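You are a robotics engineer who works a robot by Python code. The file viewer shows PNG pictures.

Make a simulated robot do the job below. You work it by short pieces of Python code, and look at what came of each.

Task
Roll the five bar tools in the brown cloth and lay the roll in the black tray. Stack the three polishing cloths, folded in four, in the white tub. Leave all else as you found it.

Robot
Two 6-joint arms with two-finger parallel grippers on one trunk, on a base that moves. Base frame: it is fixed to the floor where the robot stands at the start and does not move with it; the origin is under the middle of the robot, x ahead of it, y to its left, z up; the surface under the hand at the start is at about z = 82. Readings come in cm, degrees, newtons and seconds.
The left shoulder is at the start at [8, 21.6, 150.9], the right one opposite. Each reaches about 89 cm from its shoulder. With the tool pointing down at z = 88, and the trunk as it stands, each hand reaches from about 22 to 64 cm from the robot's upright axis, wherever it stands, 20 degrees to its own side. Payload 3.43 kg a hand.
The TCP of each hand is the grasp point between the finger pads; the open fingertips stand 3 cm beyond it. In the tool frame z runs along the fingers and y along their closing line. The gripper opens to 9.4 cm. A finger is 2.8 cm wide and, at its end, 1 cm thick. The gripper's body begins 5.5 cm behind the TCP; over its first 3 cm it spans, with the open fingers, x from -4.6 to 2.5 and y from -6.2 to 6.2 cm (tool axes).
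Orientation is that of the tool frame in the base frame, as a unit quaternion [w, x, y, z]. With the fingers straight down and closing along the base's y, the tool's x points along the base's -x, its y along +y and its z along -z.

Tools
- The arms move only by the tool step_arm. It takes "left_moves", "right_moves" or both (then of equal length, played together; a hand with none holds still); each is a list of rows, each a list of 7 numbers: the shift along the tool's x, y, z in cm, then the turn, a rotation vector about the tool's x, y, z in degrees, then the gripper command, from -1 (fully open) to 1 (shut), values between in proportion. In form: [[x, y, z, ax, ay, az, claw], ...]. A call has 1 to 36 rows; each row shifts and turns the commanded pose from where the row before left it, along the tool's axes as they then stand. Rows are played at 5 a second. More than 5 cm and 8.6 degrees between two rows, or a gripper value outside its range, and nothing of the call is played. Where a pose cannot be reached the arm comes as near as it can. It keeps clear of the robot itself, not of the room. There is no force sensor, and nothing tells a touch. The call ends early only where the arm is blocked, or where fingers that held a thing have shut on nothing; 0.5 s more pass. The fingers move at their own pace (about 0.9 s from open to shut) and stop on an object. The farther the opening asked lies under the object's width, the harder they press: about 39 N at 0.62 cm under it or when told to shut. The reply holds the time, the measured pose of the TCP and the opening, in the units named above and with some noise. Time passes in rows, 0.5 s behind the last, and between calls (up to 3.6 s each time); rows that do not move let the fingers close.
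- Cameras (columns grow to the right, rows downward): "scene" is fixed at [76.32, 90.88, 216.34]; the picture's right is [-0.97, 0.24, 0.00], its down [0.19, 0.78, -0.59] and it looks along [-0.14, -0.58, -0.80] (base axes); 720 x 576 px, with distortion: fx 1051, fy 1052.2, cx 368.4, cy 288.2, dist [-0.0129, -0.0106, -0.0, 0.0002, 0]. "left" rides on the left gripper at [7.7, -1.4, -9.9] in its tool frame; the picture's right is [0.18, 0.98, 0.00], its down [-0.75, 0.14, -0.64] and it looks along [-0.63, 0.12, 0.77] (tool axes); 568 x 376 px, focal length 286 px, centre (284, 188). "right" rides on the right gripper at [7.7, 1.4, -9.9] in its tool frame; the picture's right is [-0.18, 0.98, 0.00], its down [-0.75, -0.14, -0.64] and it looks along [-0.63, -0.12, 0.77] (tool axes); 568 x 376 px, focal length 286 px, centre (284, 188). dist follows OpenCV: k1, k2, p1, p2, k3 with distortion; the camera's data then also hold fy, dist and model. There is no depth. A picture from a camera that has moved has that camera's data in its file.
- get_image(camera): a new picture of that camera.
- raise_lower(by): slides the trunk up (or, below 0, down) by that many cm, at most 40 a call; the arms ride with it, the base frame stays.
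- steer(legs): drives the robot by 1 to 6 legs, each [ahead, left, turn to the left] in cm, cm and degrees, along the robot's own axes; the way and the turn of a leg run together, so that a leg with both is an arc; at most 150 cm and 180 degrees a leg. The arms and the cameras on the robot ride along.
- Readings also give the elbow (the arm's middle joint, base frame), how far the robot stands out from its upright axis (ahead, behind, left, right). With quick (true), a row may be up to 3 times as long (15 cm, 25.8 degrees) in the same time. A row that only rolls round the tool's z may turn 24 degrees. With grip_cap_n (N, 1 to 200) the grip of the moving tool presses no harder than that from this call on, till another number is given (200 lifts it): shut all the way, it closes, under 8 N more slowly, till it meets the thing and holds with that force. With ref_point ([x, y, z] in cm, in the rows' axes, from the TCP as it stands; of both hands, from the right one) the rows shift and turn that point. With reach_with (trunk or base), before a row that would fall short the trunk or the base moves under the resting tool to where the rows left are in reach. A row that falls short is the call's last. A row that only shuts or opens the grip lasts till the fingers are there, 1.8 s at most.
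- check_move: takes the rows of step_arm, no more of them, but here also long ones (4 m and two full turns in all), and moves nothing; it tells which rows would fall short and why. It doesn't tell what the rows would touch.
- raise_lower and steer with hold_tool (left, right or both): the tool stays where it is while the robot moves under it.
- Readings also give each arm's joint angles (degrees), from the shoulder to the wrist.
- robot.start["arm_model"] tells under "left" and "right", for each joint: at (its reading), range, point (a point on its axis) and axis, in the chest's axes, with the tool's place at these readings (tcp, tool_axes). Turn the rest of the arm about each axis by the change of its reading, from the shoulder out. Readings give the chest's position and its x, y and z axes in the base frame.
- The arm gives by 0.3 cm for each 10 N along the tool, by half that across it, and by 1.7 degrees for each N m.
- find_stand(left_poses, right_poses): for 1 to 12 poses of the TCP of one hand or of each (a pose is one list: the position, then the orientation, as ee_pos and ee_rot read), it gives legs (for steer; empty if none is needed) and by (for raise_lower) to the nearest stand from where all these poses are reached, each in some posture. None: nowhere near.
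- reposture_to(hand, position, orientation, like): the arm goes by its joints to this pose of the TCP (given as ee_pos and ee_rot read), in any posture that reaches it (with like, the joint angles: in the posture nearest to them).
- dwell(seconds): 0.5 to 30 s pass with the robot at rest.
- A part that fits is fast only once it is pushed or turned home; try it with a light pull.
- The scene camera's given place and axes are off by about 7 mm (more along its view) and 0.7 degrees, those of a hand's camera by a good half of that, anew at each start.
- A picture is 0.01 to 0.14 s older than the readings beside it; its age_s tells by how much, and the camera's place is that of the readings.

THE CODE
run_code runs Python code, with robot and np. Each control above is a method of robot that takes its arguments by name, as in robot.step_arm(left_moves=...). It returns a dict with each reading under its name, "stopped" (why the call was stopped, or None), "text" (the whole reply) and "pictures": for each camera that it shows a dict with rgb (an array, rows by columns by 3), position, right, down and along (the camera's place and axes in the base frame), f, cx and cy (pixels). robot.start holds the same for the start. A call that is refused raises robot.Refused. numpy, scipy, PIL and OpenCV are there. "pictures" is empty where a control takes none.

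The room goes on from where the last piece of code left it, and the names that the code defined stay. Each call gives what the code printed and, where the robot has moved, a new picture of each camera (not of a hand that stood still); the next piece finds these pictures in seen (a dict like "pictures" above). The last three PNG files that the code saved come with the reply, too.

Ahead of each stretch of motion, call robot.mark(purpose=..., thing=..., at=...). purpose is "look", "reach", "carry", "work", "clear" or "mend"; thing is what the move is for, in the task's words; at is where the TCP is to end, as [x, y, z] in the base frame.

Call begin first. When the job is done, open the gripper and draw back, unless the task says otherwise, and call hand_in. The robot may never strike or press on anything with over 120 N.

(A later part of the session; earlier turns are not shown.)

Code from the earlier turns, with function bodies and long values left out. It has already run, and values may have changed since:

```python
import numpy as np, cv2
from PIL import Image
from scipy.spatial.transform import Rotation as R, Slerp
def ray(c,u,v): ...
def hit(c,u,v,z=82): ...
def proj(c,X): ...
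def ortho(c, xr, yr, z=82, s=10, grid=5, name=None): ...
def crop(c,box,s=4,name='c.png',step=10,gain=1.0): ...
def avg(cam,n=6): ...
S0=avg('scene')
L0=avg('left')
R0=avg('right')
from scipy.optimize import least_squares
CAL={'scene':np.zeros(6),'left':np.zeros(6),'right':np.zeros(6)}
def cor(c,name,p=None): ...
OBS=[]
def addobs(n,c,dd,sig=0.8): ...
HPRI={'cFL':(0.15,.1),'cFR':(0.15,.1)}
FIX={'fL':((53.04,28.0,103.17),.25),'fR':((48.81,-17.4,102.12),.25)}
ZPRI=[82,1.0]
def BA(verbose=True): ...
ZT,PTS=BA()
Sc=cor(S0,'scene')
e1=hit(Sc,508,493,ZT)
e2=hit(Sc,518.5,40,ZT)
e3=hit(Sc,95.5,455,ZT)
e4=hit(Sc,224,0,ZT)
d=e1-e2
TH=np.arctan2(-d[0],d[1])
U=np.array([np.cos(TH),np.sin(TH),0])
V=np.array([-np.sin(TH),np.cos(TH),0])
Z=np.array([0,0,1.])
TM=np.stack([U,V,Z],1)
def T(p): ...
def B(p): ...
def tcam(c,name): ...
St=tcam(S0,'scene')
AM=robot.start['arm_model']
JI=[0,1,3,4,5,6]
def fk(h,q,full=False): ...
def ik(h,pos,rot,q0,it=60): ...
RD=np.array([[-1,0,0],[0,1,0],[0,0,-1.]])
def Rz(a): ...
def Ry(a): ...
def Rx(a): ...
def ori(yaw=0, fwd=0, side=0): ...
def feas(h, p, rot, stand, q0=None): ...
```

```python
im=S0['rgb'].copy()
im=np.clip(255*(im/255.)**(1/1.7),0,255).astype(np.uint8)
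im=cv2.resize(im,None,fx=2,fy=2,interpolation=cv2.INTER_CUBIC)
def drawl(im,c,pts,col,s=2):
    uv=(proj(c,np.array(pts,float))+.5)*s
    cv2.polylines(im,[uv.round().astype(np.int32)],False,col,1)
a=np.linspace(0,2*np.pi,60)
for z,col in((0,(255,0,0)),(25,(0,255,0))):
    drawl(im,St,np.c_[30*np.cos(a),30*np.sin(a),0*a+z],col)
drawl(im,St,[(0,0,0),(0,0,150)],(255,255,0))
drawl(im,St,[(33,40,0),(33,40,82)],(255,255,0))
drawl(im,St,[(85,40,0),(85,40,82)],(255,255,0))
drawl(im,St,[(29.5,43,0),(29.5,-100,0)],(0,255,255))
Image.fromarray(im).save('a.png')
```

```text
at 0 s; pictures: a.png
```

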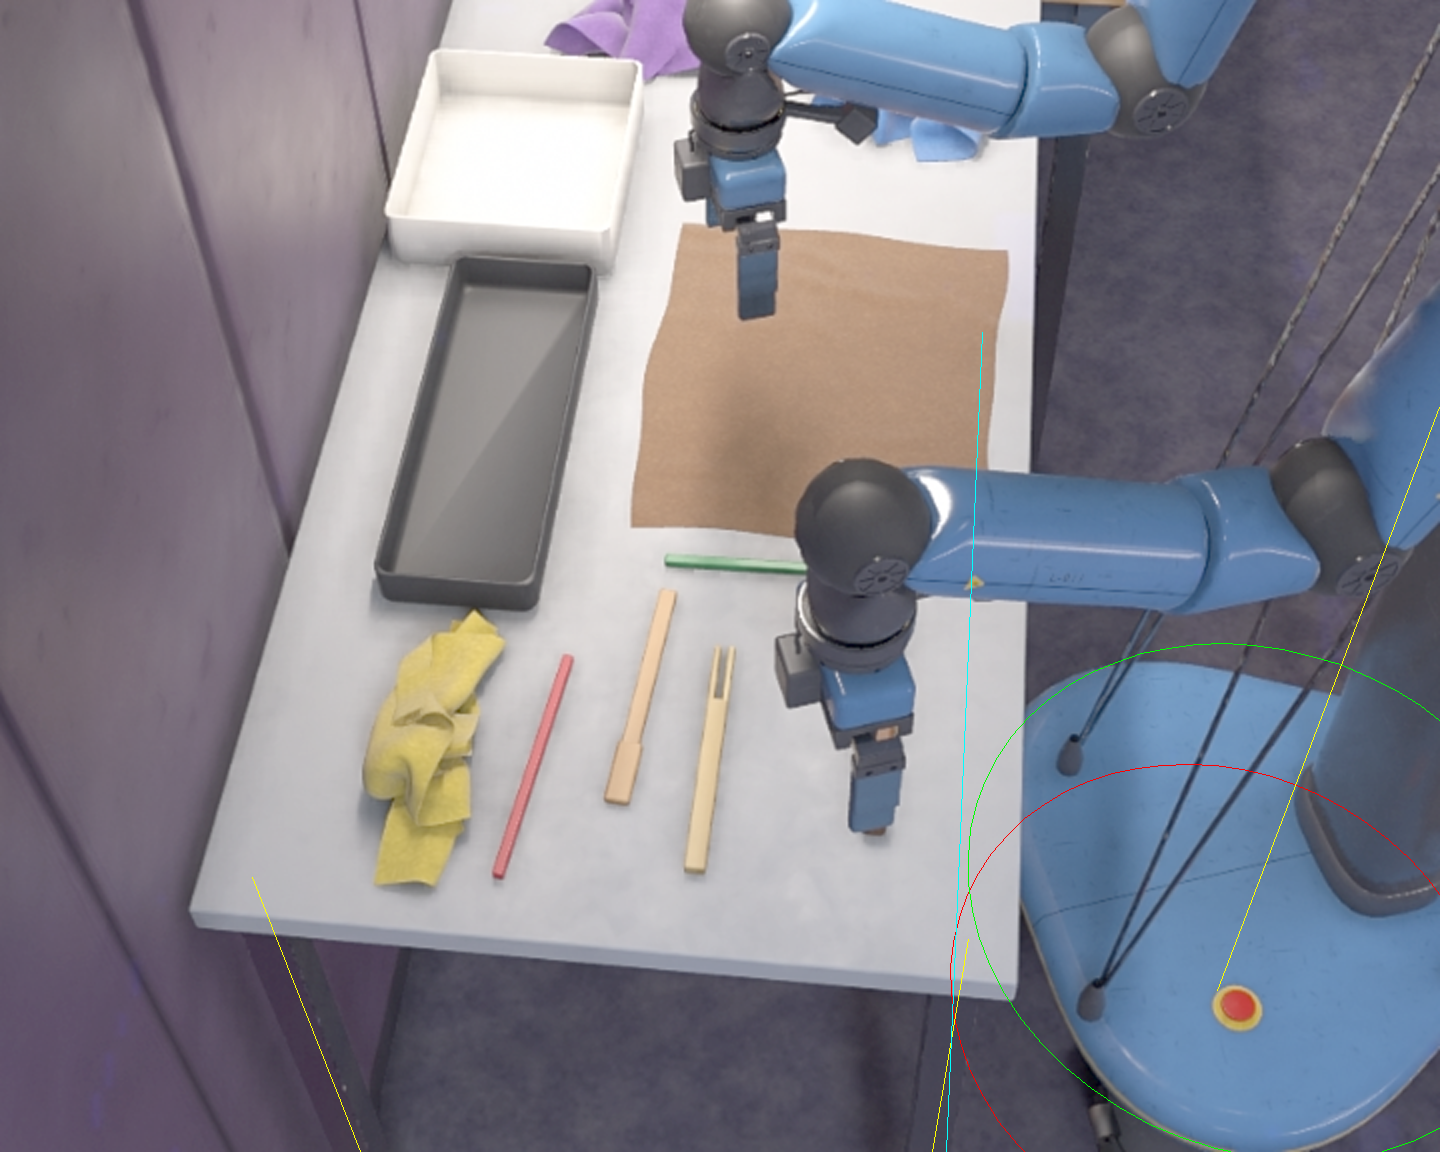

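```python
ST={'last':robot.start}; CMD={}; GAP={'left':9.4,'right':9.4}
def q2R(q): return R.from_quat([q[1],q[2],q[3],q[0]]).as_matrix()
def meas(h,r=None):
    r=r or ST['last']; return T(r[h+'_ee_pos']),TM.T@q2R(r[h+'_ee_rot'])
def sync(h=None):
    for k in ([h] if h else ['left','right']): CMD[k]=meas(k)
def chest():
    r=ST['last']; return T(r['chest position']),TM.T@np.array(r['chest axes']).T
def rep(r):
    ST['last']=r
    s='t=%.1f stopped=%s chest=%.1f'%(r['clock'],r['stopped'],r['chest position'][2])
    for h in('left','right'):
        p,Rm=meas(h); e=''
        if h in CMD: e=' err %s %.1fdeg'%((p-CMD[h][0]).round(2),np.degrees(R.from_matrix(Rm@CMD[h][1].T).magnitude()))
        s+='\n %s %s z%s gap %.2f%s q%s'%(h,p.round(2),Rm[:,2].round(2),r[h+'_finger_gap'],e,np.round(r[h+'_joint angles']).astype(int).tolist())
    print(s)
def mark(purpose,thing,at): robot.mark(purpose=purpose,thing=thing,at=[float(round(x,1)) for x in B(at)])
mark('reach','bar tools',(57,16,106))
r=robot.steer(legs=[[2.9,-6.6,-20.1]]); rep(r); sync(); print(r['text'])
```

```text
t=1.7 stopped=None chest=150.8
 left [ 57.28  15.84 106.13] z[ 0. -0. -1.] gap 9.41 q[1, 17, 0, 96, 0, -114, -1]
 right [ 52.28 -29.5  105.2 ] z[ 0. -0. -1.] gap 9.41 q[2, 11, 0, 104, 0, -114, -2]
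clock: 1.7
left_ee_pos: [59.26, -4.56, 106.13]
left_ee_rot: [0.0, 0.181, 0.984, -0.002]
left_finger_gap: 9.41
left_joint angles: [1.0, 17.4, 0.0, 96.1, 0.0, -113.5, -1.0]
left_elbow: [30.4, 5.6, 117.4]
right_ee_pos: [39.15, -45.51, 105.2]
right_ee_rot: [0.0, 0.18, 0.984, -0.001]
right_finger_gap: 9.41
right_joint angles: [2.2, 10.7, 0.0, 103.7, 0.0, -114.3, -2.3]
right_elbow: [11.0, -33.8, 115.9]
trunk travel left (down, up): [-84.0, 0.0]
robot x, y, heading: [1.96, -6.36, -20.7]
stands out: [58.0, 39.0, 38.0, 36.0]
chest position: [1.81, -6.46, 150.84]
chest axes: [[0.9346, -0.3557, 0.0001], [0.3557, 0.9346, -0.0025], [0.0008, 0.0024, 1.0]]
at 2 s; pictures: scene, right, left
```

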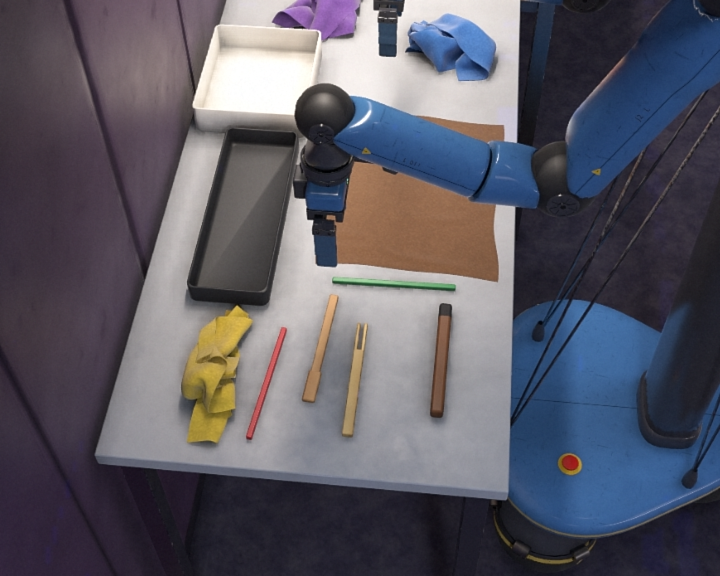

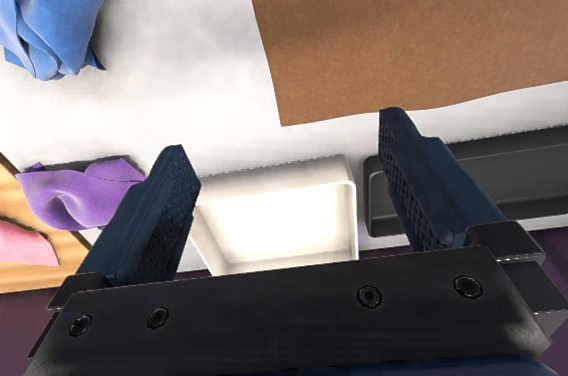

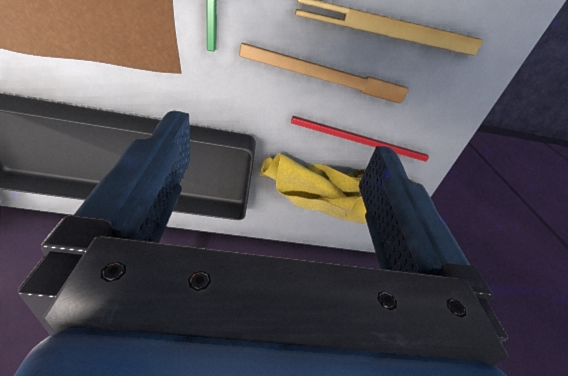

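```python
S1=avg('scene');L1=avg('left');R1=avg('right')
crop(R1,(0,0,220,310),4,'a.png'); crop(L1,(150,0,500,230),4,'b.png'); 
ortho(tcam(R1,'right'),(35,100),(-105,-5),z=ZT,name='o2.png')
```

```text
at 2 s; pictures: a.png, b.png, o2.png
```

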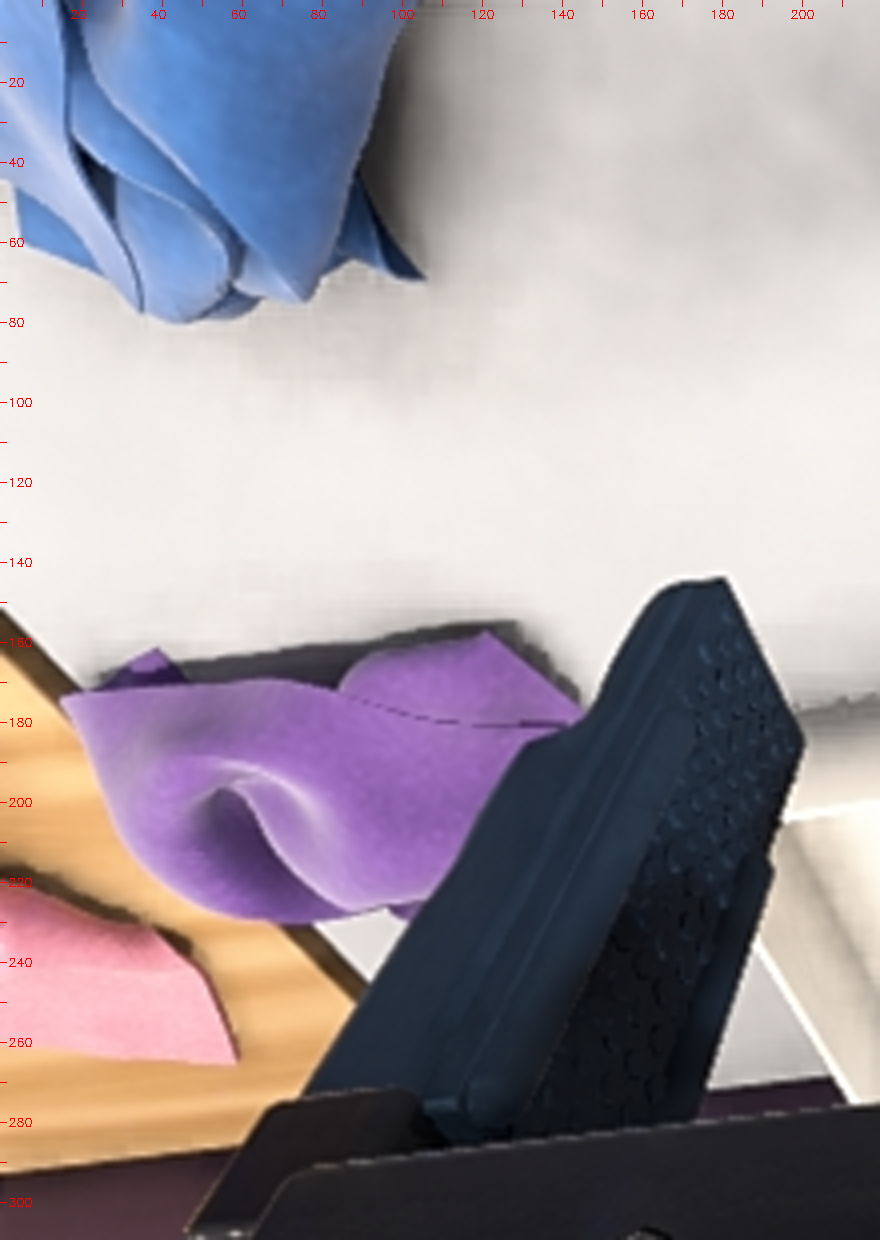

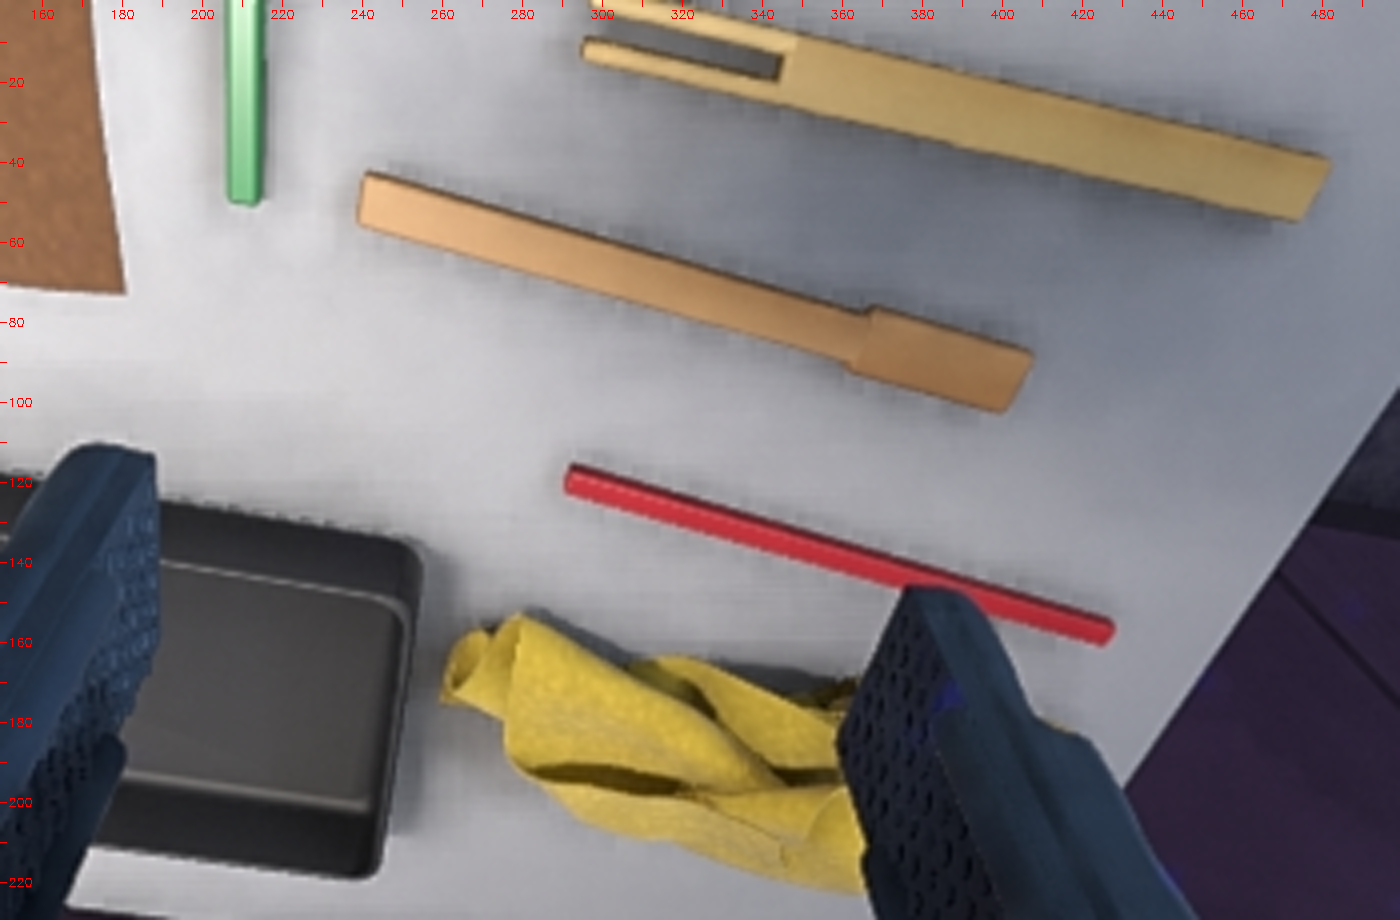

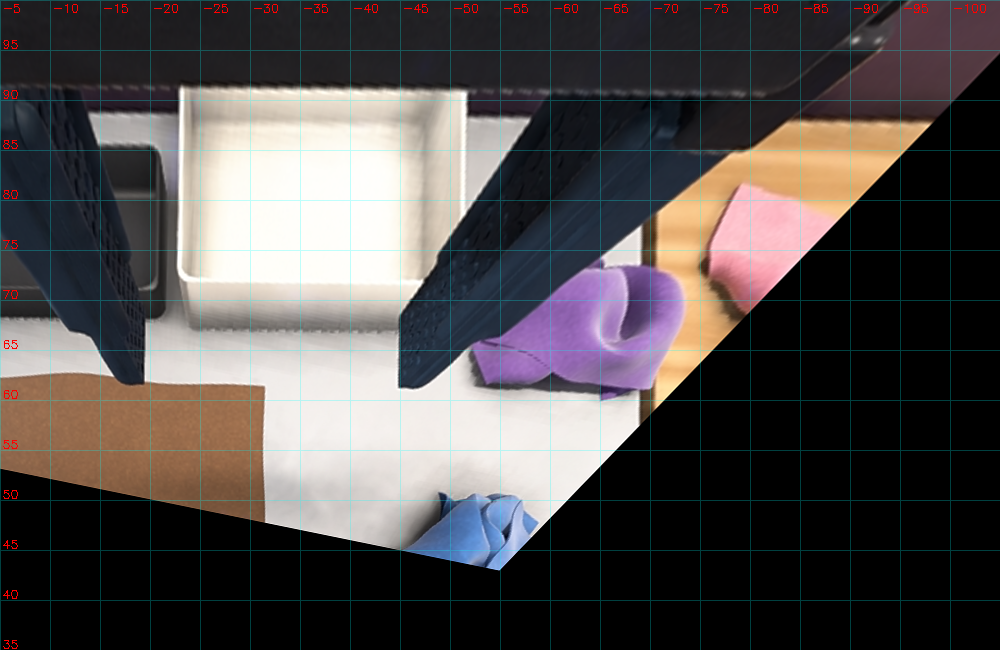

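```python
crop(S1,(260,0,560,130),5,'a.png'); crop(S1,(290,230,520,450),5,'b.png'); 
ortho(tcam(S1,'scene'),(25,95),(-70,50),z=ZT+.5,name='o1.png')
```

```text
at 2 s; pictures: a.png, b.png, o1.png
```

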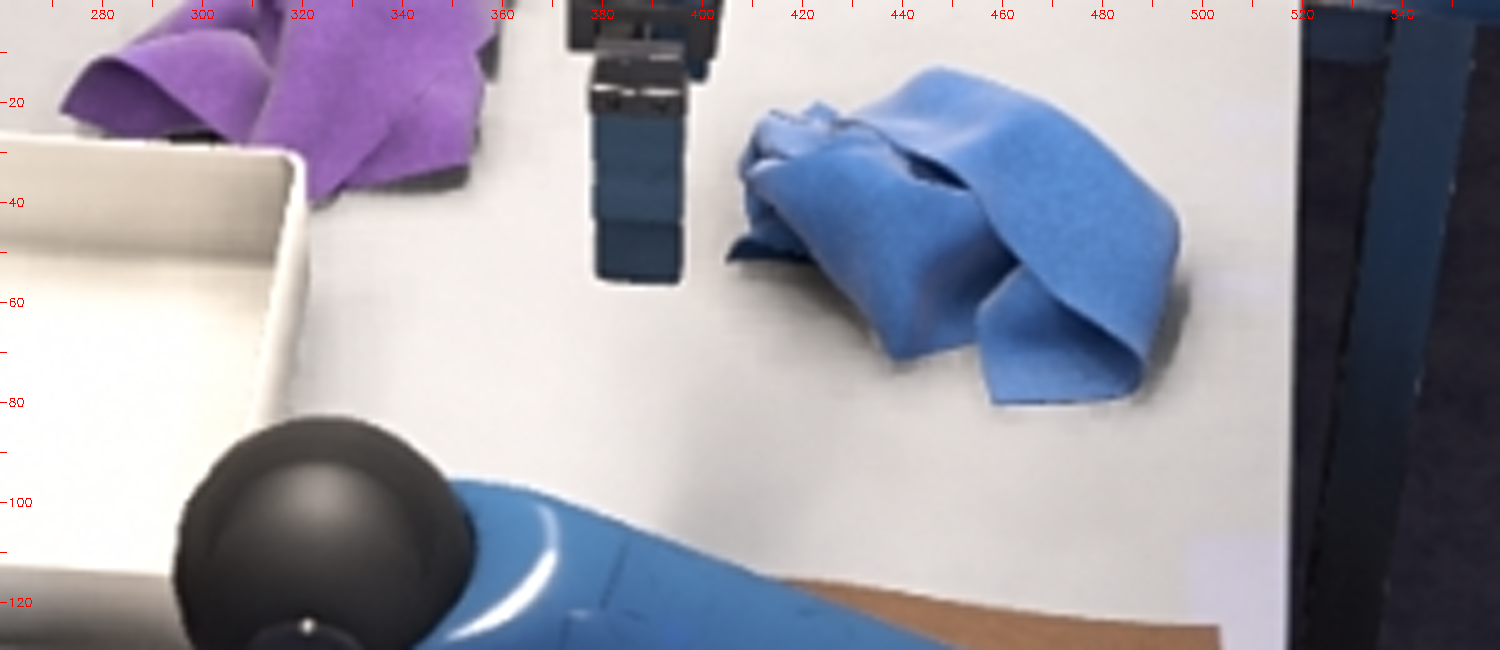

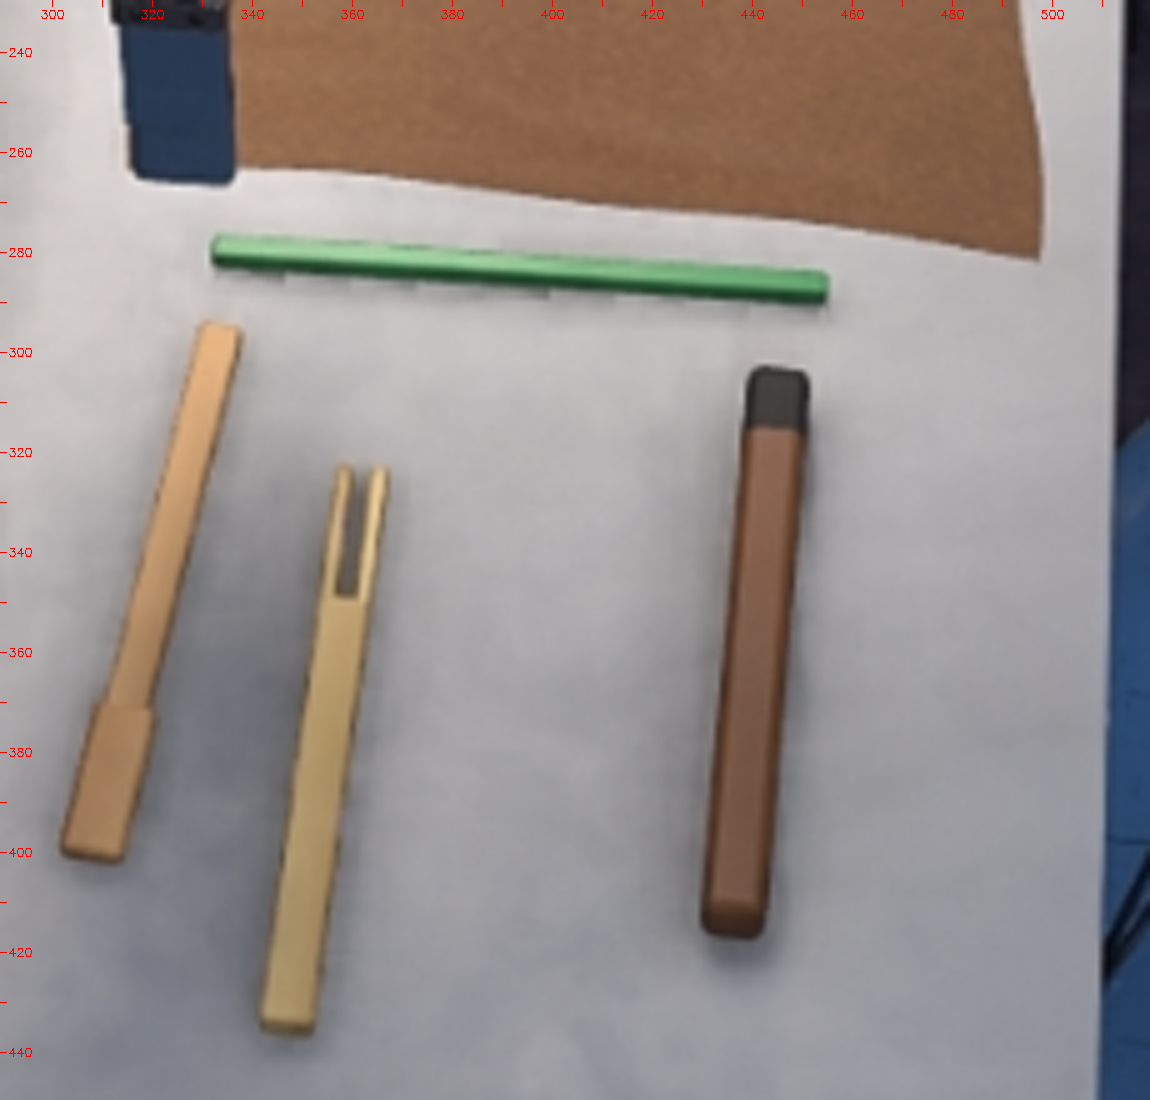

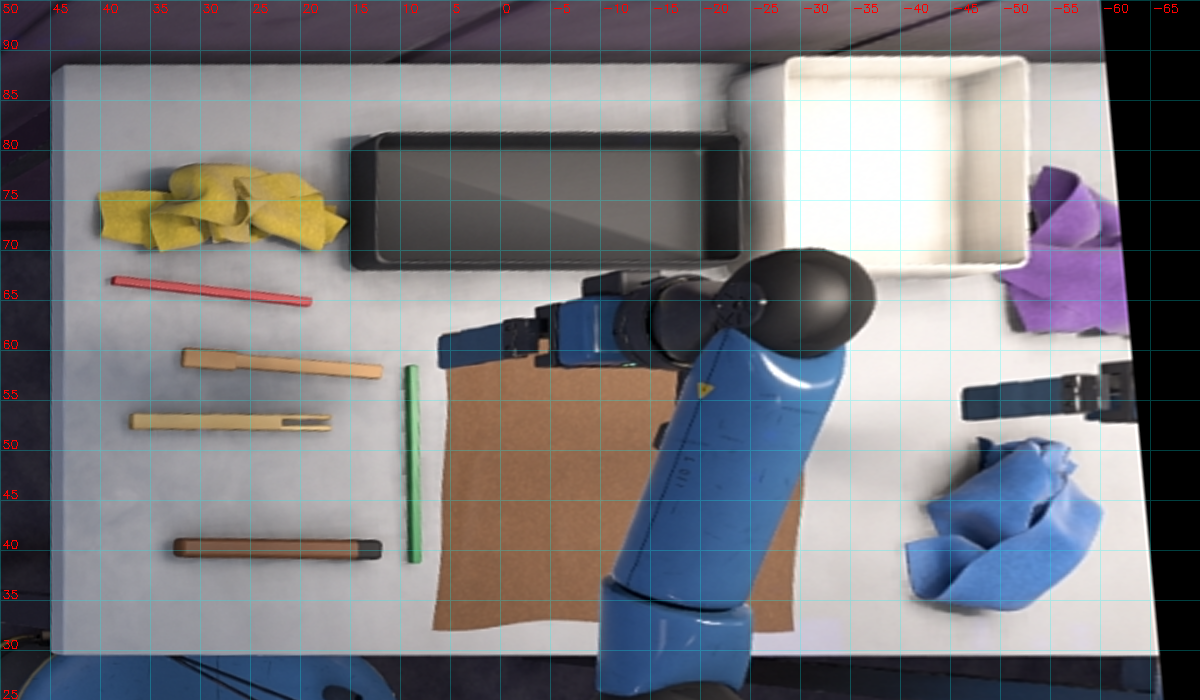

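```python
# rewrite the fit: earlier stands get a planar drift parameter
OBS=[(n,c,k,uv,s,0) for n,c,k,uv,s in OBS]
FIX={k:(v[0],v[1],0) for k,v in FIX.items()}
EPOCH=[1]
def addobs(n,c,dd,sig=0.8):
    cc={k:v for k,v in c.items() if k!='rgb'}
    for k,uv in dd.items(): OBS.append((n,cc,k,np.array(uv,float),sig,EPOCH[0]))
def BA(verbose=True):
    names=sorted({o[2] for o in OBS}); idx={k:i for i,k in enumerate(names)}; ne=EPOCH[0]
    X0=np.zeros((len(names),3))
    for n,c,k,uv,s,e in OBS: X0[idx[k]]=FIX[k][0] if k in FIX else hit(cor(c,n),*uv,82.8)
    def f(p):
        C={'scene':p[:6],'left':p[6:12],'right':p[12:18]}; zt=p[18]; D=np.r_[p[19:19+3*ne].reshape(-1,3),[[0,0,0]]]; X=p[19+3*ne:].reshape(-1,3)
        r=[C['scene'][:3]/[.8,.8,1.2],C['scene'][3:]/.7,C['left']/.35,C['right']/.35,[(zt-ZPRI[0])/ZPRI[1]],(D/[.5,.5,.6]).ravel()]
        cache={}; RZ=[Rz(d[2]) for d in D]
        def tr(x,e): return RZ[e]@x+[D[e,0],D[e,1],0]
        for n,c,k,uv,s,e in OBS:
            if id(c) not in cache: cache[id(c)]=cor(c,n,C[n])
            x=X[idx[k]] if n=='scene' else tr(X[idx[k]],e)
            r.append((proj(cache[id(c)],x)-uv)/s)
        for k,(h,s) in HPRI.items():
            if k in idx: r.append([(X[idx[k],2]-zt-h)/s])
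        for k,(x,s,e) in FIX.items():
            if k in idx: r.append((tr(X[idx[k]],e)-x)/s)
        return np.concatenate(r)
    sol=least_squares(f,np.r_[CAL['scene'],CAL['left'],CAL['right'],82.4,np.zeros(3*ne),X0.ravel()],loss='soft_l1',f_scale=2)
    p=sol.x; CAL['scene'],CAL['left'],CAL['right']=p[:6],p[6:12],p[12:18]
    X={k:p[19+3*ne:].reshape(-1,3)[i] for k,i in idx.items()}
    cov=np.linalg.inv(sol.jac.T@sol.jac)
    if verbose:
        print('cost',sol.cost,'zt',p[18],'+-',np.sqrt(cov[18,18]),'drift',p[19:19+3*ne]); print({k:v.round(2) for k,v in CAL.items()})
        for k in names: print(k,T(X[k]).round(2),[(n[0],(proj(cor(c,n),X[k])-uv).round(1).tolist()) for n,c,kk,uv,s,e in OBS if kk==k and (e==ne or n=='scene')])
    return p[18],X
addobs('left',L1,dict(cFL=(181,72.75),tf=(295.5,12),notch=(345,16.5),fend=(478,47),o1=(240,49.75),ostep=(365,85),o2=(404,95),r1=(291,120.5),r2=(427,158.5),g1=(210.25,50.5)))
addobs('right',R1,dict(cFR=(281.5,126.5),bt=(106,69.5),pc=(121.25,157.5)))
addobs('scene',S1,dict(g1=(332.1,278.7),fL1=(326.1,266.1),fR1=(387.1,56.1),bt=(404.9,51.7),pc=(353.1,32.1)),.6)
HPRI['g1']=(.9,.25)
r=robot.get_image(camera='scene'); print(r.keys())
for k,h in(('fL1','left'),('fR1','right')):
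    p,Rm=meas(h); FIX[k]=(B(p+Rm@[0,5.7,3]),.25,1)
ZT,PTS=BA()
St=tcam(S1,'scene')
print('green',hit(St,332.1,279,ZT+.7),hit(St,455,286,ZT+.7))
print('brown',hit(St,445,303,ZT+1.8),hit(St,436,410.5,ZT+1.8),'bottom end',hit(St,436,417,ZT),'width',hit(St,434,360,ZT+.9)-hit(St,447.5,360,ZT+.9))
print('cloth',[hit(St,*uv,ZT+.15) for uv in((315.25,263),(340.5,111.7),(503.5,125),(497.3,281.7))])
```

```text
dict_keys(['stopped', 'text', 'taken', 'pictures'])
cost 11.19401402936371 zt 82.2519423101845 +- 0.2834823824817934 drift [-0.09 -0.01  0.87]
{'scene': array([-0.71, -0.46,  0.13,  0.99, -0.19,  1.33]), 'left': array([ 0.23, -0.28, -0.34,  0.1 ,  0.02, -0.14]), 'right': array([ 0.12, -0.11,  0.43, -0.09,  0.2 ,  0.06])}
bt [ 50.92 -48.78  82.55] [('r', [0.0, -0.1]), ('s', [-0.1, -0.0])]
cFL [62.04  4.62 82.43] [('s', [0.0, 0.3]), ('l', [-0.2, 0.3])]
cFR [ 61.61 -31.46  82.38] [('s', [0.3, -0.4]), ('r', [-0.0, 0.2])]
fL [ 41.13  43.89 103.1 ] [('s', [0.0, -0.1])]
fL1 [ 57.33  21.46 103.15] [('s', [-0.0, 0.1])]
fR [ 51.96  -0.55 102.15] [('s', [0.1, 0.0])]
fR1 [ 52.39 -23.89 102.29] [('s', [0.0, 0.1])]
fend [53.65 36.25 83.08] [('s', [0.1, -0.0]), ('l', [-0.0, 0.4])]
g1 [58.82  8.09 83.1 ] [('l', [0.0, 0.1]), ('s', [0.1, -0.1])]
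notch [53.27 21.39 83.16] [('s', [-0.2, -0.0]), ('l', [0.0, -0.2])]
o1 [58.2  11.24 83.07] [('s', [0.0, 0.0]), ('l', [0.0, 0.1])]
o2 [59.97 30.88 82.89] [('s', [0.2, -0.1]), ('l', [0.3, 0.2])]
ostep [59.51 25.81 83.  ] [('s', [-0.7, 0.1]), ('l', [0.1, -0.5])]
pc [ 61.37 -53.06  83.23] [('r', [-0.1, 0.2]), ('s', [0.1, 0.2])]
r1 [65.35 18.17 83.05] [('s', [-0.1, 0.3]), ('l', [0.1, -0.5])]
r2 [67.76 37.81 83.06] [('s', [0.0, 0.1]), ('l', [0.2, -0.5])]
tf [53.76 16.44 83.1 ] [('s', [0.2, -0.3]), ('l', [0.0, 0.1])]
tn [52.67 16.41 83.08] [('s', [-0.1, -0.2])]
green [58.85  8.06 82.95] [39.07  7.99 82.95]
brown [40.52 12.31 84.05] [40.97 31.87 84.05] bottom end [40.91 31.89 82.25] width [2.04 0.16 0.  ]
cloth [array([62.04,  4.54, 82.4 ]), array([ 61.64, -31.34,  82.4 ]), array([ 31.68, -29.97,  82.4 ]), array([32.31,  6.18, 82.4 ])]
at 2 s; pictures: none, as the robot has not moved
```

```python
Sc=cor(S1,'scene'); e1=hit(Sc,508,493,ZT); e2=hit(Sc,518.5,40,ZT); d=e1-e2
TH=np.arctan2(-d[0],d[1]); print(np.degrees(TH))
U=np.array([np.cos(TH),np.sin(TH),0]); V=np.array([-np.sin(TH),np.cos(TH),0]); TM=np.stack([U,V,Z],1)
sync(); St=tcam(S1,'scene')
def W(p=None,R_=None,g=None,v=4.2,r=0.,w=7.8,hold=0,gv=2.2):
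    return dict(p=None if p is None else np.array(p,float),R=R_,g=g,v=v,r=r,w=w,hold=hold,gv=gv)
def _fill(h,ws):
    out=[dict(p=CMD[h][0],R=CMD[h][1],g=GAP[h],v=4,r=0,w=7.8,hold=0,gv=2.2)]
    for w in ws:
        w=dict(w)
        for k in'pRg':
            if w[k] is None: w[k]=out[-1][k]
        out.append(w)
    return out
def _at(ws,s,bl):
    N=len(ws)-1; i=min(int(s),N-1); f=s-i
    def lin(i,f):
        a,b=ws[i],ws[i+1]
        return a['p']+(b['p']-a['p'])*f, R.from_rotvec(R.from_matrix(b['R']@a['R'].T).as_rotvec()*f).as_matrix()@a['R']
    g=ws[i]['g']+(ws[i+1]['g']-ws[i]['g'])*f
    for j in(i,i+1):
        if 0<j<N and bl[j] is not None:
            fa,fb=bl[j]
            if j-fa<=s<=j+fb:
                t=0.5*(s-j+fa)/fa if s<=j else 0.5+0.5*(s-j)/fb
                pa,Ra=lin(j-1,1-fa); pb,Rb=lin(j,fb); pc,Rc=ws[j]['p'],ws[j]['R']
                p=(1-t)**2*pa+2*t*(1-t)*pc+t*t*pb
                rv=(1-t)**2*R.from_matrix(Ra@Rc.T).as_rotvec()+t*t*R.from_matrix(Rb@Rc.T).as_rotvec()
                return p,R.from_rotvec(rv).as_matrix()@Rc,g
    p,Rm=lin(i,f); return p,Rm,g
def traj(hw):
    # hw: {hand: waypoints}, equal length, played in step
    WS={h:_fill(h,w) for h,w in hw.items()}; N=len(next(iter(WS.values())))-1
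    BL={}
    for h,ws in WS.items():
        bl=[None]*(N+1)
        for j in range(1,N):
            if ws[j]['r']>0:
                la=np.linalg.norm(ws[j]['p']-ws[j-1]['p']); lb=np.linalg.norm(ws[j+1]['p']-ws[j]['p'])
                bl[j]=(min(.5,ws[j]['r']/max(la,1e-6)),min(.5,ws[j]['r']/max(lb,1e-6)))
        BL[h]=bl
    stops=[0]+[j for j in range(1,N) if all(ws[j]['r']==0 for ws in WS.values())]+[N]
    out={h:[] for h in WS}
    for a,b in zip(stops[:-1],stops[1:]):
        ss=np.linspace(a,b,40*(b-a)+1); dt=np.zeros(len(ss)-1)
        for h,ws in WS.items():
            Pp=[_at(ws,s,BL[h]) for s in ss]
            for k in range(len(dt)):
                w=ws[min(int((ss[k]+ss[k+1])/2),N-1)+1]
                dt[k]=max(dt[k],np.linalg.norm(Pp[k+1][0]-Pp[k][0])/w['v'],np.degrees(R.from_matrix(Pp[k+1][1]@Pp[k][1].T).magnitude())/w['w'],abs(Pp[k+1][2]-Pp[k][2])/w['gv'])
        tau=np.r_[0,np.cumsum(dt+1e-9)]
        if tau[-1]>1e-3:
            n=int(np.ceil(tau[-1]+(0.9 if tau[-1]>1.5 else 0)))
            wt=np.ones(n)
            if n>=3: wt[0]=wt[-1]=.55
            for t in np.cumsum(wt)/wt.sum()*tau[-1]:
                s=np.interp(t,tau,ss)
                for h,ws in WS.items(): out[h].append(_at(ws,s,BL[h]))
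        for k in range(max(ws[b]['hold'] for ws in WS.values())):
            for h,ws in WS.items(): out[h].append((ws[b]['p'],ws[b]['R'],ws[b]['g']))
    return out
def torows(h,tr):
    p,Rm=CMD[h]; rows=[]
    for q,Rq,g in tr:
        rows.append([*(Rm.T@(q-p)),*np.degrees(R.from_matrix(Rm.T@Rq).as_rotvec()),float(np.clip(1-2*g/9.4,-1,1))]); p,Rm=q,Rq
    return [[float(round(x,4)) for x in r] for r in rows]
def simik(h,tr,dz=0):
    c,M=chest(); c=c+[0,0,dz]; q=np.array(ST['last'][h+'_joint angles'],float); worst=(0,0,-1); Q=[];PT=[]
    for i,(p,Rm,g) in enumerate(tr):
        q,ep,er,pts=ik(h,M.T@(p-c),M.T@Rm,q); Q.append(q); PT.append(pts@M.T+c)
        if ep+er/3>worst[0]+worst[1]/3: worst=(ep,er,i)
    Q=np.array(Q); return worst,Q,np.array(PT)
def segd(a,b,c,d):
    t=np.linspace(0,1,12)[:,None]; A=a+(b-a)*t; C=c+(d-c)*t
    return np.linalg.norm(A[:,None]-C[None],axis=2).min()
def build(left=None,right=None,together=True):
    hw={h:w for h,w in(('left',left),('right',right)) if w}
    if together or len(hw)==1: return traj(hw)
    TR={h:traj({h:w})[h] for h,w in hw.items()}; n=max(map(len,TR.values()))
    return {h:t+[t[-1]]*(n-len(t)) for h,t in TR.items()}
def verify(TR,dz=0,quiet=False):
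    n=len(next(iter(TR.values()))); ok=True; A={}
    for h in('left','right'):
        tr=TR.get(h,[(*CMD[h],GAP[h])]*n)
        w,Q,PT=simik(h,tr,dz); A[h]=(PT,tr)
        if h in TR:
            bad=w[0]>.15 or w[1]>.8; ok&=not bad
            dq=np.abs(np.diff(Q,axis=0)).max() if n>1 else 0
            if not quiet or bad: print(h,'rows',n,'ik miss %.2fcm %.1fdeg @%d'%w,'max dq %.0f'%dq,'j6 min %.0f'%Q[:,5].min(),'j4 min %.0f'%Q[:,3].min(),'elbow zmin %.0f'%PT[:,2,2].min(),'qend',Q[-1].round().astype(int).tolist())
    dm=(99,0)
    for i in range(n):
        S=[]
        for h in A:
            PT,tr=A[h]; p,Rm,g=tr[i]
            S.append([(PT[i,3],PT[i,4],5.),(PT[i,4],p-Rm[:,2]*11,5.),(p+Rm@[-1,-4,-7],p+Rm@[-1,4,-7],3.5),(p+Rm@[7.7,0,-10],p+Rm@[5,0,-13],2.2),(p+Rm@[0,g/2+.5,2.5],p+Rm@[0,g/2+.5,-5],1.4),(p+Rm@[0,-g/2-.5,2.5],p+Rm@[0,-g/2-.5,-5],1.4)])
        d=min(segd(a,b,c,e)-r1-r2 for a,b,r1 in S[0] for c,e,r2 in S[1])
        if d<dm[0]: dm=(d,i)
    if not quiet or dm[0]<1: print('arm-arm clearance %.1f @%d'%dm)
    return ok and dm[0]>0
def play(TR,**kw):
    n=len(next(iter(TR.values()))); k=int(np.ceil(n/36)); cuts=np.linspace(0,n,k+1).round().astype(int)
    for a,b in zip(cuts[:-1],cuts[1:]):
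        r=robot.step_arm(**{h+'_moves':torows(h,t[a:b]) for h,t in TR.items()},**kw)
        for h,t in TR.items(): CMD[h]=(t[b-1][0],t[b-1][1]); GAP[h]=t[b-1][2]
        ST['last']=r
        if r['stopped']: print('STOPPED',r['text']); break
    rep(r); return r
def go(left=None,right=None,together=True,dry=False,force=False,dz=0,**kw):
    TR=build(left,right,together); ok=verify(TR,dz,quiet=not dry)
    if dry: return TR
    if not ok and not force: raise Exception('plan not ok')
    return play(TR,**kw)
def trunk(by):
    r=robot.raise_lower(by=by); ST['last']=r; sync(); rep(r); return r
def tool(a,b,h):
    p=hit(St,*a,ZT+h); q=hit(St,*b,ZT+h); d=q-p
    return (p+q)/2,np.degrees(np.arctan2(d[1],d[0])),np.linalg.norm(d)
TOOLS=dict(brown=tool((445,303),(436,410.5),1.8),fork=tool((362.1,323.1),(346.5,434.25),.8),orange=tool((334,294.5),(307.75,400.25),.75),red=tool((283.75,327),(248.5,436.75),.8),green=tool((455,286),(332.1,279),.7))
for k,v in TOOLS.items(): print(k,v)
print('cloth',[hit(St,*uv,ZT+.15) for uv in((315.25,263),(340.5,111.7),(503.5,125),(497.3,281.7),(410,271))], chest())
c,_=chest()
for k,(p,a,l) in TOOLS.items():
    for cz in(150.8,144,142): 
        f=feas('left',(p[0],p[1],ZT+3.1),ori(-a if False else a-180 if a>45 else a),(c[0],c[1],0,cz)); print(k,cz,f[0].round(),round(f[1],2),round(f[2],1))
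```

```text
-20.62476207572883
brown (array([40.45, 22.63, 84.05]), np.float64(89.45323887544787), np.float64(19.562683375633696))
fork (array([53.08, 27.05, 83.05]), np.float64(89.48068397537216), np.float64(19.810175893936126))
orange (array([58.8 , 21.86, 83.  ]), np.float64(85.66452780248348), np.float64(19.869325292653492))
red (array([66.16, 28.83, 83.05]), np.float64(83.69001216062226), np.float64(19.813118175603787))
green (array([48.85,  8.67, 82.95]), np.float64(0.9671144446175659), np.float64(19.779209333054347))
cloth [array([61.97,  5.37, 82.4 ]), array([ 62.05, -30.52,  82.4 ]), array([ 32.08, -29.54,  82.4 ]), array([32.22,  6.61, 82.4 ]), array([46.39,  5.66, 82.4 ])] (array([  3.97,  -5.41, 150.84]), array([[ 1.,  0., -0.],
       [-0.,  1.,  0.],
       [ 0., -0.,  1.]]))
brown 150.8 [  13.   -8.    0.   89.   -0.  -81. -103.] 0.0 0.0
brown 144 [  13.  -10.    0.  103.   -0.  -93. -103.] 0.0 0.0
brown 142 [  13.  -10.    0.  107.   -0.  -97. -103.] 0.0 0.0
fork 150.8 [  15.   14.    0.   63.   -0.  -77. -105.] 0.0 0.0
fork 144 [  15.   11.    0.   79.   -0.  -91. -105.] 0.0 0.0
fork 142 [  15.   11.    0.   83.   -0.  -94. -105.] 0.0 0.0
orange 150.8 [   7.   24.    0.   48.   -0.  -72. -101.] 0.0 0.0
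orange 144 [   7.   20.    0.   67.   -0.  -87. -101.] 0.0 0.0
orange 142 [   7.   19.    0.   72.   -0.  -91. -101.] 0.0 0.0
red 150.8 [  13.   47.    0.    9.   -0.  -55. -109.] 2.93 1.0
red 144 [  13.   41.    0.   31.   -0.  -72. -109.] 0.01 0.0
red 142 [  13.   38.    0.   40.   -0.  -78. -109.] 0.0 0.0
green 150.8 [-11.   5.   0.  75.   0. -80.  12.] 0.0 0.0
green 144 [-11.   3.   0.  89.   0. -93.  12.] 0.0 0.0
green 142 [-11.   3.   0.  93.   0. -96.  12.] 0.0 0.0
at 2 s; pictures: none, as the robot has not moved
```

```python
p,a,l=TOOLS['brown']
mark('reach','bar tool (brown muddler)',(p[0],p[1],ZT+3.3))
trunk(-7)
r=go(left=[W((p[0],p[1],ZT+10),ori(a-180),g=4.5,r=3),W((p[0],p[1],ZT+7),v=3)])
```

```text
t=3.1 stopped=None chest=143.8
 left [57.14 16.33 99.21] z[ 0. -0. -1.] gap 9.41 err [0. 0. 0.] 0.0deg q[1, 18, 0, 96, 0, -114, -1]
 right [ 52.73 -29.15  98.2 ] z[ 0.  0. -1.] gap 9.41 err [0. 0. 0.] 0.0deg q[2, 11, 0, 104, 0, -114, -2]
t=7.0 stopped=None chest=143.8
 left [40.42 22.63 89.2 ] z[-0.  0. -1.] gap 4.47 err [-0.03 -0.   -0.05] 0.2deg q[14, -10, 0, 111, 0, -101, -104]
 right [ 52.69 -29.16  98.13] z[ 0.  0. -1.] gap 9.41 err [-0.04 -0.   -0.07] 0.1deg q[2, 11, 0, 104, 0, -114, -2]
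at 7 s; pictures: scene, right, left
```

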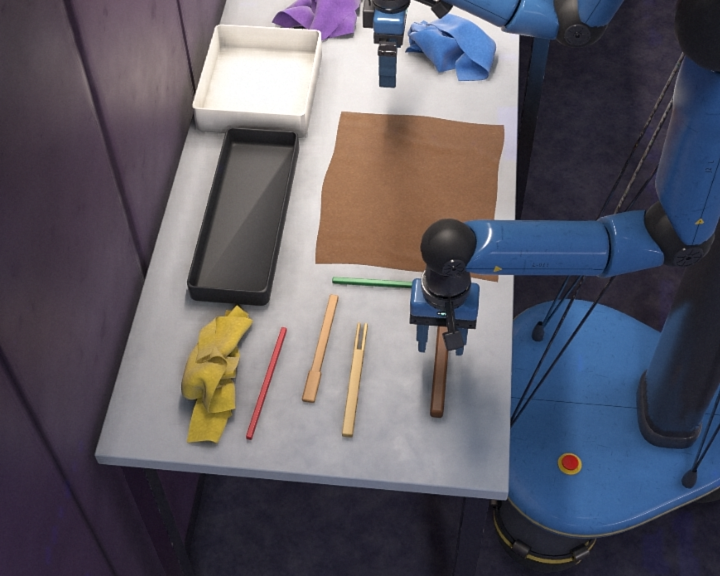

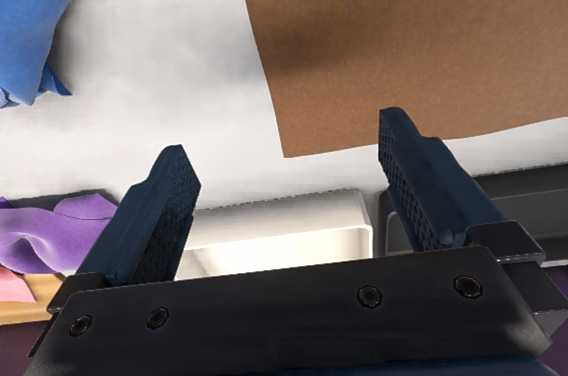

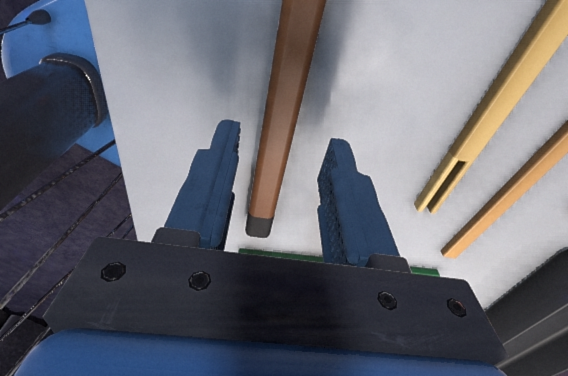

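```python
L2=avg('left');R2=avg('right')
crop(L2,(200,120,500,280),4,'a.png'); crop(R2,(0,60,320,220),4,'b.png')
ortho(tcam(L2,'left'),(33,65),(5,35),z=ZT+1.8,s=25,grid=1,name='o1.png')
```

```text
at 7 s; pictures: a.png, b.png, o1.png
```

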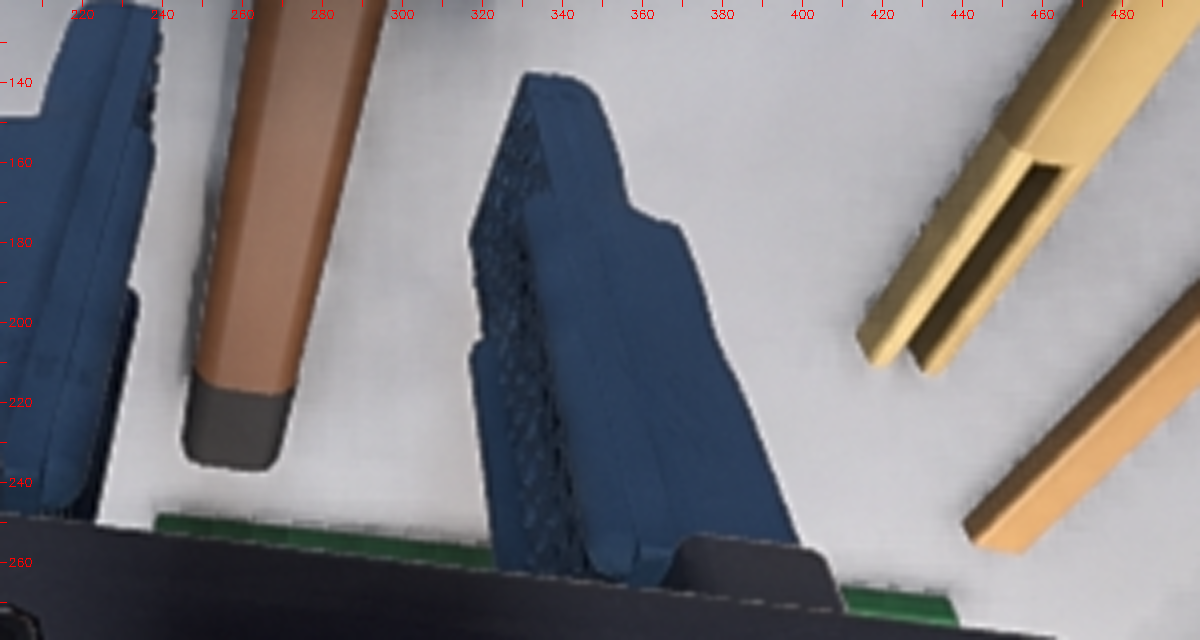

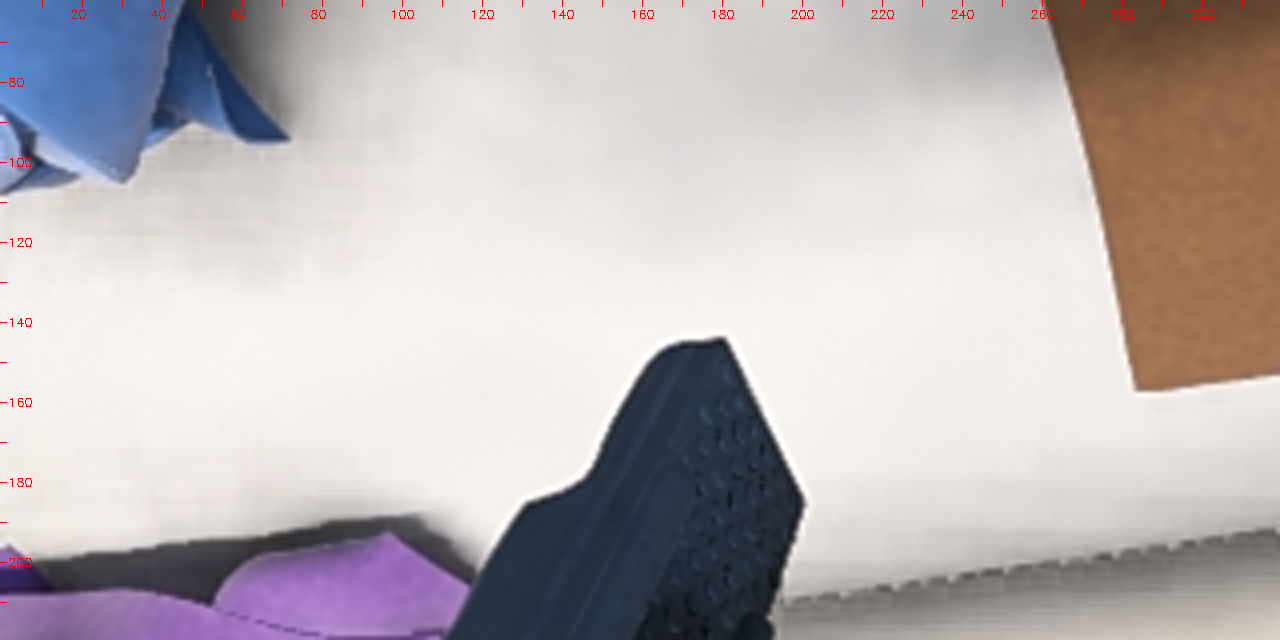

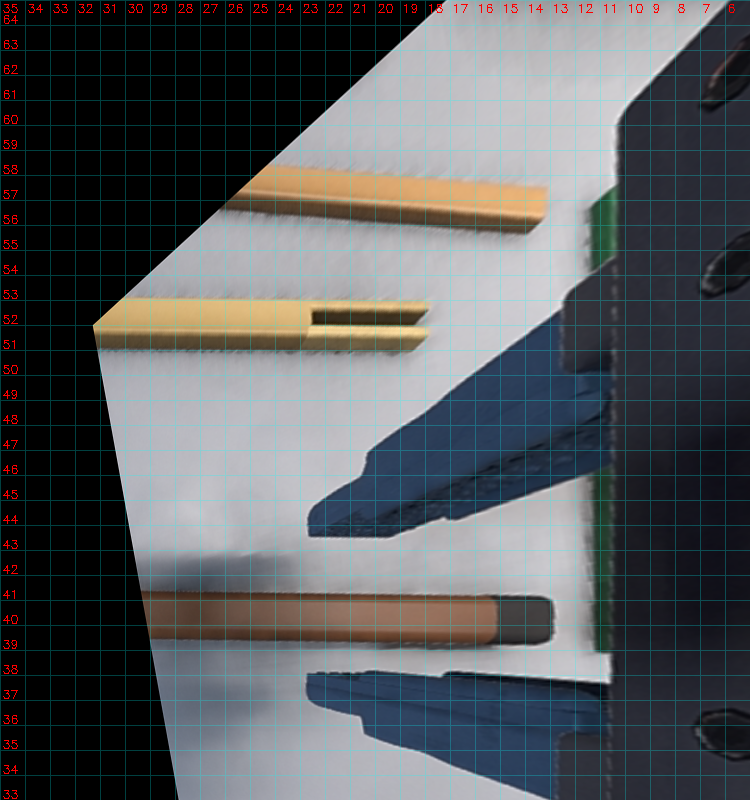

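```python
addobs('left',L2,dict(notch=(461.25,160.5),tn=(419.5,211),tf=(432.5,213),o1=(450.25,257.25)))
addobs('right',R2,dict(cFR=(283.5,157),bt=(72,94.5),pc=(97,192.5)))
ZT,PTS=BA()
St=tcam(S1,'scene')
Lt=tcam(L2,'left')
top=hit(Lt,417.3,210.5,T(PTS['tn'])[2])
for z in(82,82.2,82.4): print(z,top,hit(Lt,414,203.75,z))
TOOLS=dict(brown=tool((445,303),(436,410.5),1.8),fork=tool((362.1,323.1),(346.5,434.25),.8),orange=tool((334,294.5),(307.75,400.25),.75),red=tool((283.75,327),(248.5,436.75),.8),green=tool((455,286),(332.1,279),.7))
for k,v in TOOLS.items(): print(k,v)
```

```text
cost 12.76751970413443 zt 82.18073601403717 +- 0.27261673150128574 drift [-0.06 -0.05  0.89]
{'scene': array([-0.67, -0.45,  0.2 ,  1.  , -0.21,  1.37]), 'left': array([ 0.17, -0.28, -0.28,  0.14, -0.03, -0.13]), 'right': array([ 0.07, -0.1 ,  0.47, -0.06,  0.14,  0.06])}
bt [ 51.58 -48.23  82.45] [('r', [0.0, -0.1]), ('s', [-0.1, -0.0]), ('r', [-0.0, -0.0])]
cFL [61.99  5.36 82.36] [('s', [0.0, 0.3]), ('l', [-0.2, 0.3])]
cFR [ 62.   -30.77  82.3 ] [('s', [0.4, -0.4]), ('r', [-0.4, -0.1]), ('r', [0.3, 0.7])]
fL [ 40.56  44.43 103.11] [('s', [0.0, -0.1])]
fL1 [ 57.04  22.21 103.17] [('s', [-0.0, 0.1])]
fR [ 51.96   0.13 102.16] [('s', [0.1, 0.0])]
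fR1 [ 52.69 -23.2  102.29] [('s', [-0.0, 0.1])]
fend [53.2  36.89 83.  ] [('s', [0.1, -0.0]), ('l', [0.0, 0.4])]
g1 [58.73  8.8  83.03] [('l', [0.0, 0.1]), ('s', [0.1, -0.0])]
notch [53.   22.02 83.08] [('s', [-0.1, 0.0]), ('l', [-0.1, -0.4]), ('l', [0.4, 0.1])]
o1 [58.09 11.96 83.  ] [('s', [-0.1, 0.1]), ('l', [0.2, 0.3]), ('l', [-0.5, 0.2])]
o2 [59.59 31.6  82.82] [('s', [0.2, -0.1]), ('l', [0.3, 0.2])]
ostep [59.19 26.52 82.93] [('s', [-0.7, 0.1]), ('l', [0.1, -0.5])]
pc [ 62.09 -52.34  83.16] [('r', [0.1, 0.1]), ('s', [0.0, 0.2]), ('r', [-0.2, 0.1])]
r1 [65.13 18.95 82.99] [('s', [-0.1, 0.3]), ('l', [0.1, -0.5])]
r2 [67.29 38.62 82.99] [('s', [0.0, 0.1]), ('l', [0.2, -0.4])]
tf [53.55 17.08 83.07] [('s', [0.2, -0.4]), ('l', [-0.0, 0.1]), ('l', [-0.0, -0.3])]
tn [52.47 17.04 83.03] [('s', [-0.1, -0.2]), ('l', [-0.1, -0.0])]
82 [52.29 17.06 83.03] [52.5  16.86 82.  ]
82.2 [52.29 17.06 83.03] [52.34 17.02 82.2 ]
82.4 [52.29 17.06 83.03] [52.19 17.18 82.4 ]
brown (array([40.47, 22.56, 83.98]), np.float64(89.4302910610564), np.float64(19.566699364994346))
fork (array([53.11, 26.98, 82.98]), np.float64(89.45814595073061), np.float64(19.815517191748704))
orange (array([58.83, 21.78, 82.93]), np.float64(85.64182461489139), np.float64(19.874766582984012))
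red (array([66.2 , 28.74, 82.98]), np.float64(83.66702569611684), np.float64(19.818940662318763))
green (array([48.87,  8.6 , 82.88]), np.float64(0.9110688853522302), np.float64(19.784120439703944))
at 7 s; pictures: none, as the robot has not moved
```

```python
ZT=82.2
mark('reach','bar tool (brown muddler)',(40.4,22.6,ZT+3.35))
r=go(left=[W((40.4,22.6,ZT+3.35),g=3.6,v=2.5),W(g=0,gv=9,hold=2)])
gap=r['left_finger_gap']
if 1.4<gap<2.3:
    mark('carry','bar tool (brown muddler)',(47,-6.8,ZT+3.6))
    r=go(left=[W((40.4,22.6,ZT+8),r=3,v=3),W((47,-6.8,ZT+8),ori(0),r=2.5),W((47,-6.8,ZT+3.65),v=2)])
```

```text
t=8.6 stopped=None chest=143.8
 left [40.33 22.62 85.52] z[-0.  0. -1.] gap 1.90 err [-0.07  0.02 -0.03] 0.2deg q[14, -10, 0, 104, 0, -94, -104]
 right [ 52.68 -29.16  98.13] z[ 0.  0. -1.] gap 9.41 err [-0.05 -0.01 -0.07] 0.1deg q[2, 11, 0, 104, 0, -114, -2]
t=12.2 stopped=None chest=143.8
 left [47.01 -6.73 85.81] z[ 0. -0. -1.] gap 1.90 err [ 0.01  0.07 -0.04] 0.3deg q[-32, 9, 0, 83, 0, -92, 33]
 right [ 52.68 -29.15  98.13] z[ 0.  0. -1.] gap 9.41 err [-0.04  0.   -0.07] 0.1deg q[2, 11, 0, 104, 0, -114, -2]
at 12 s; pictures: scene, left
```

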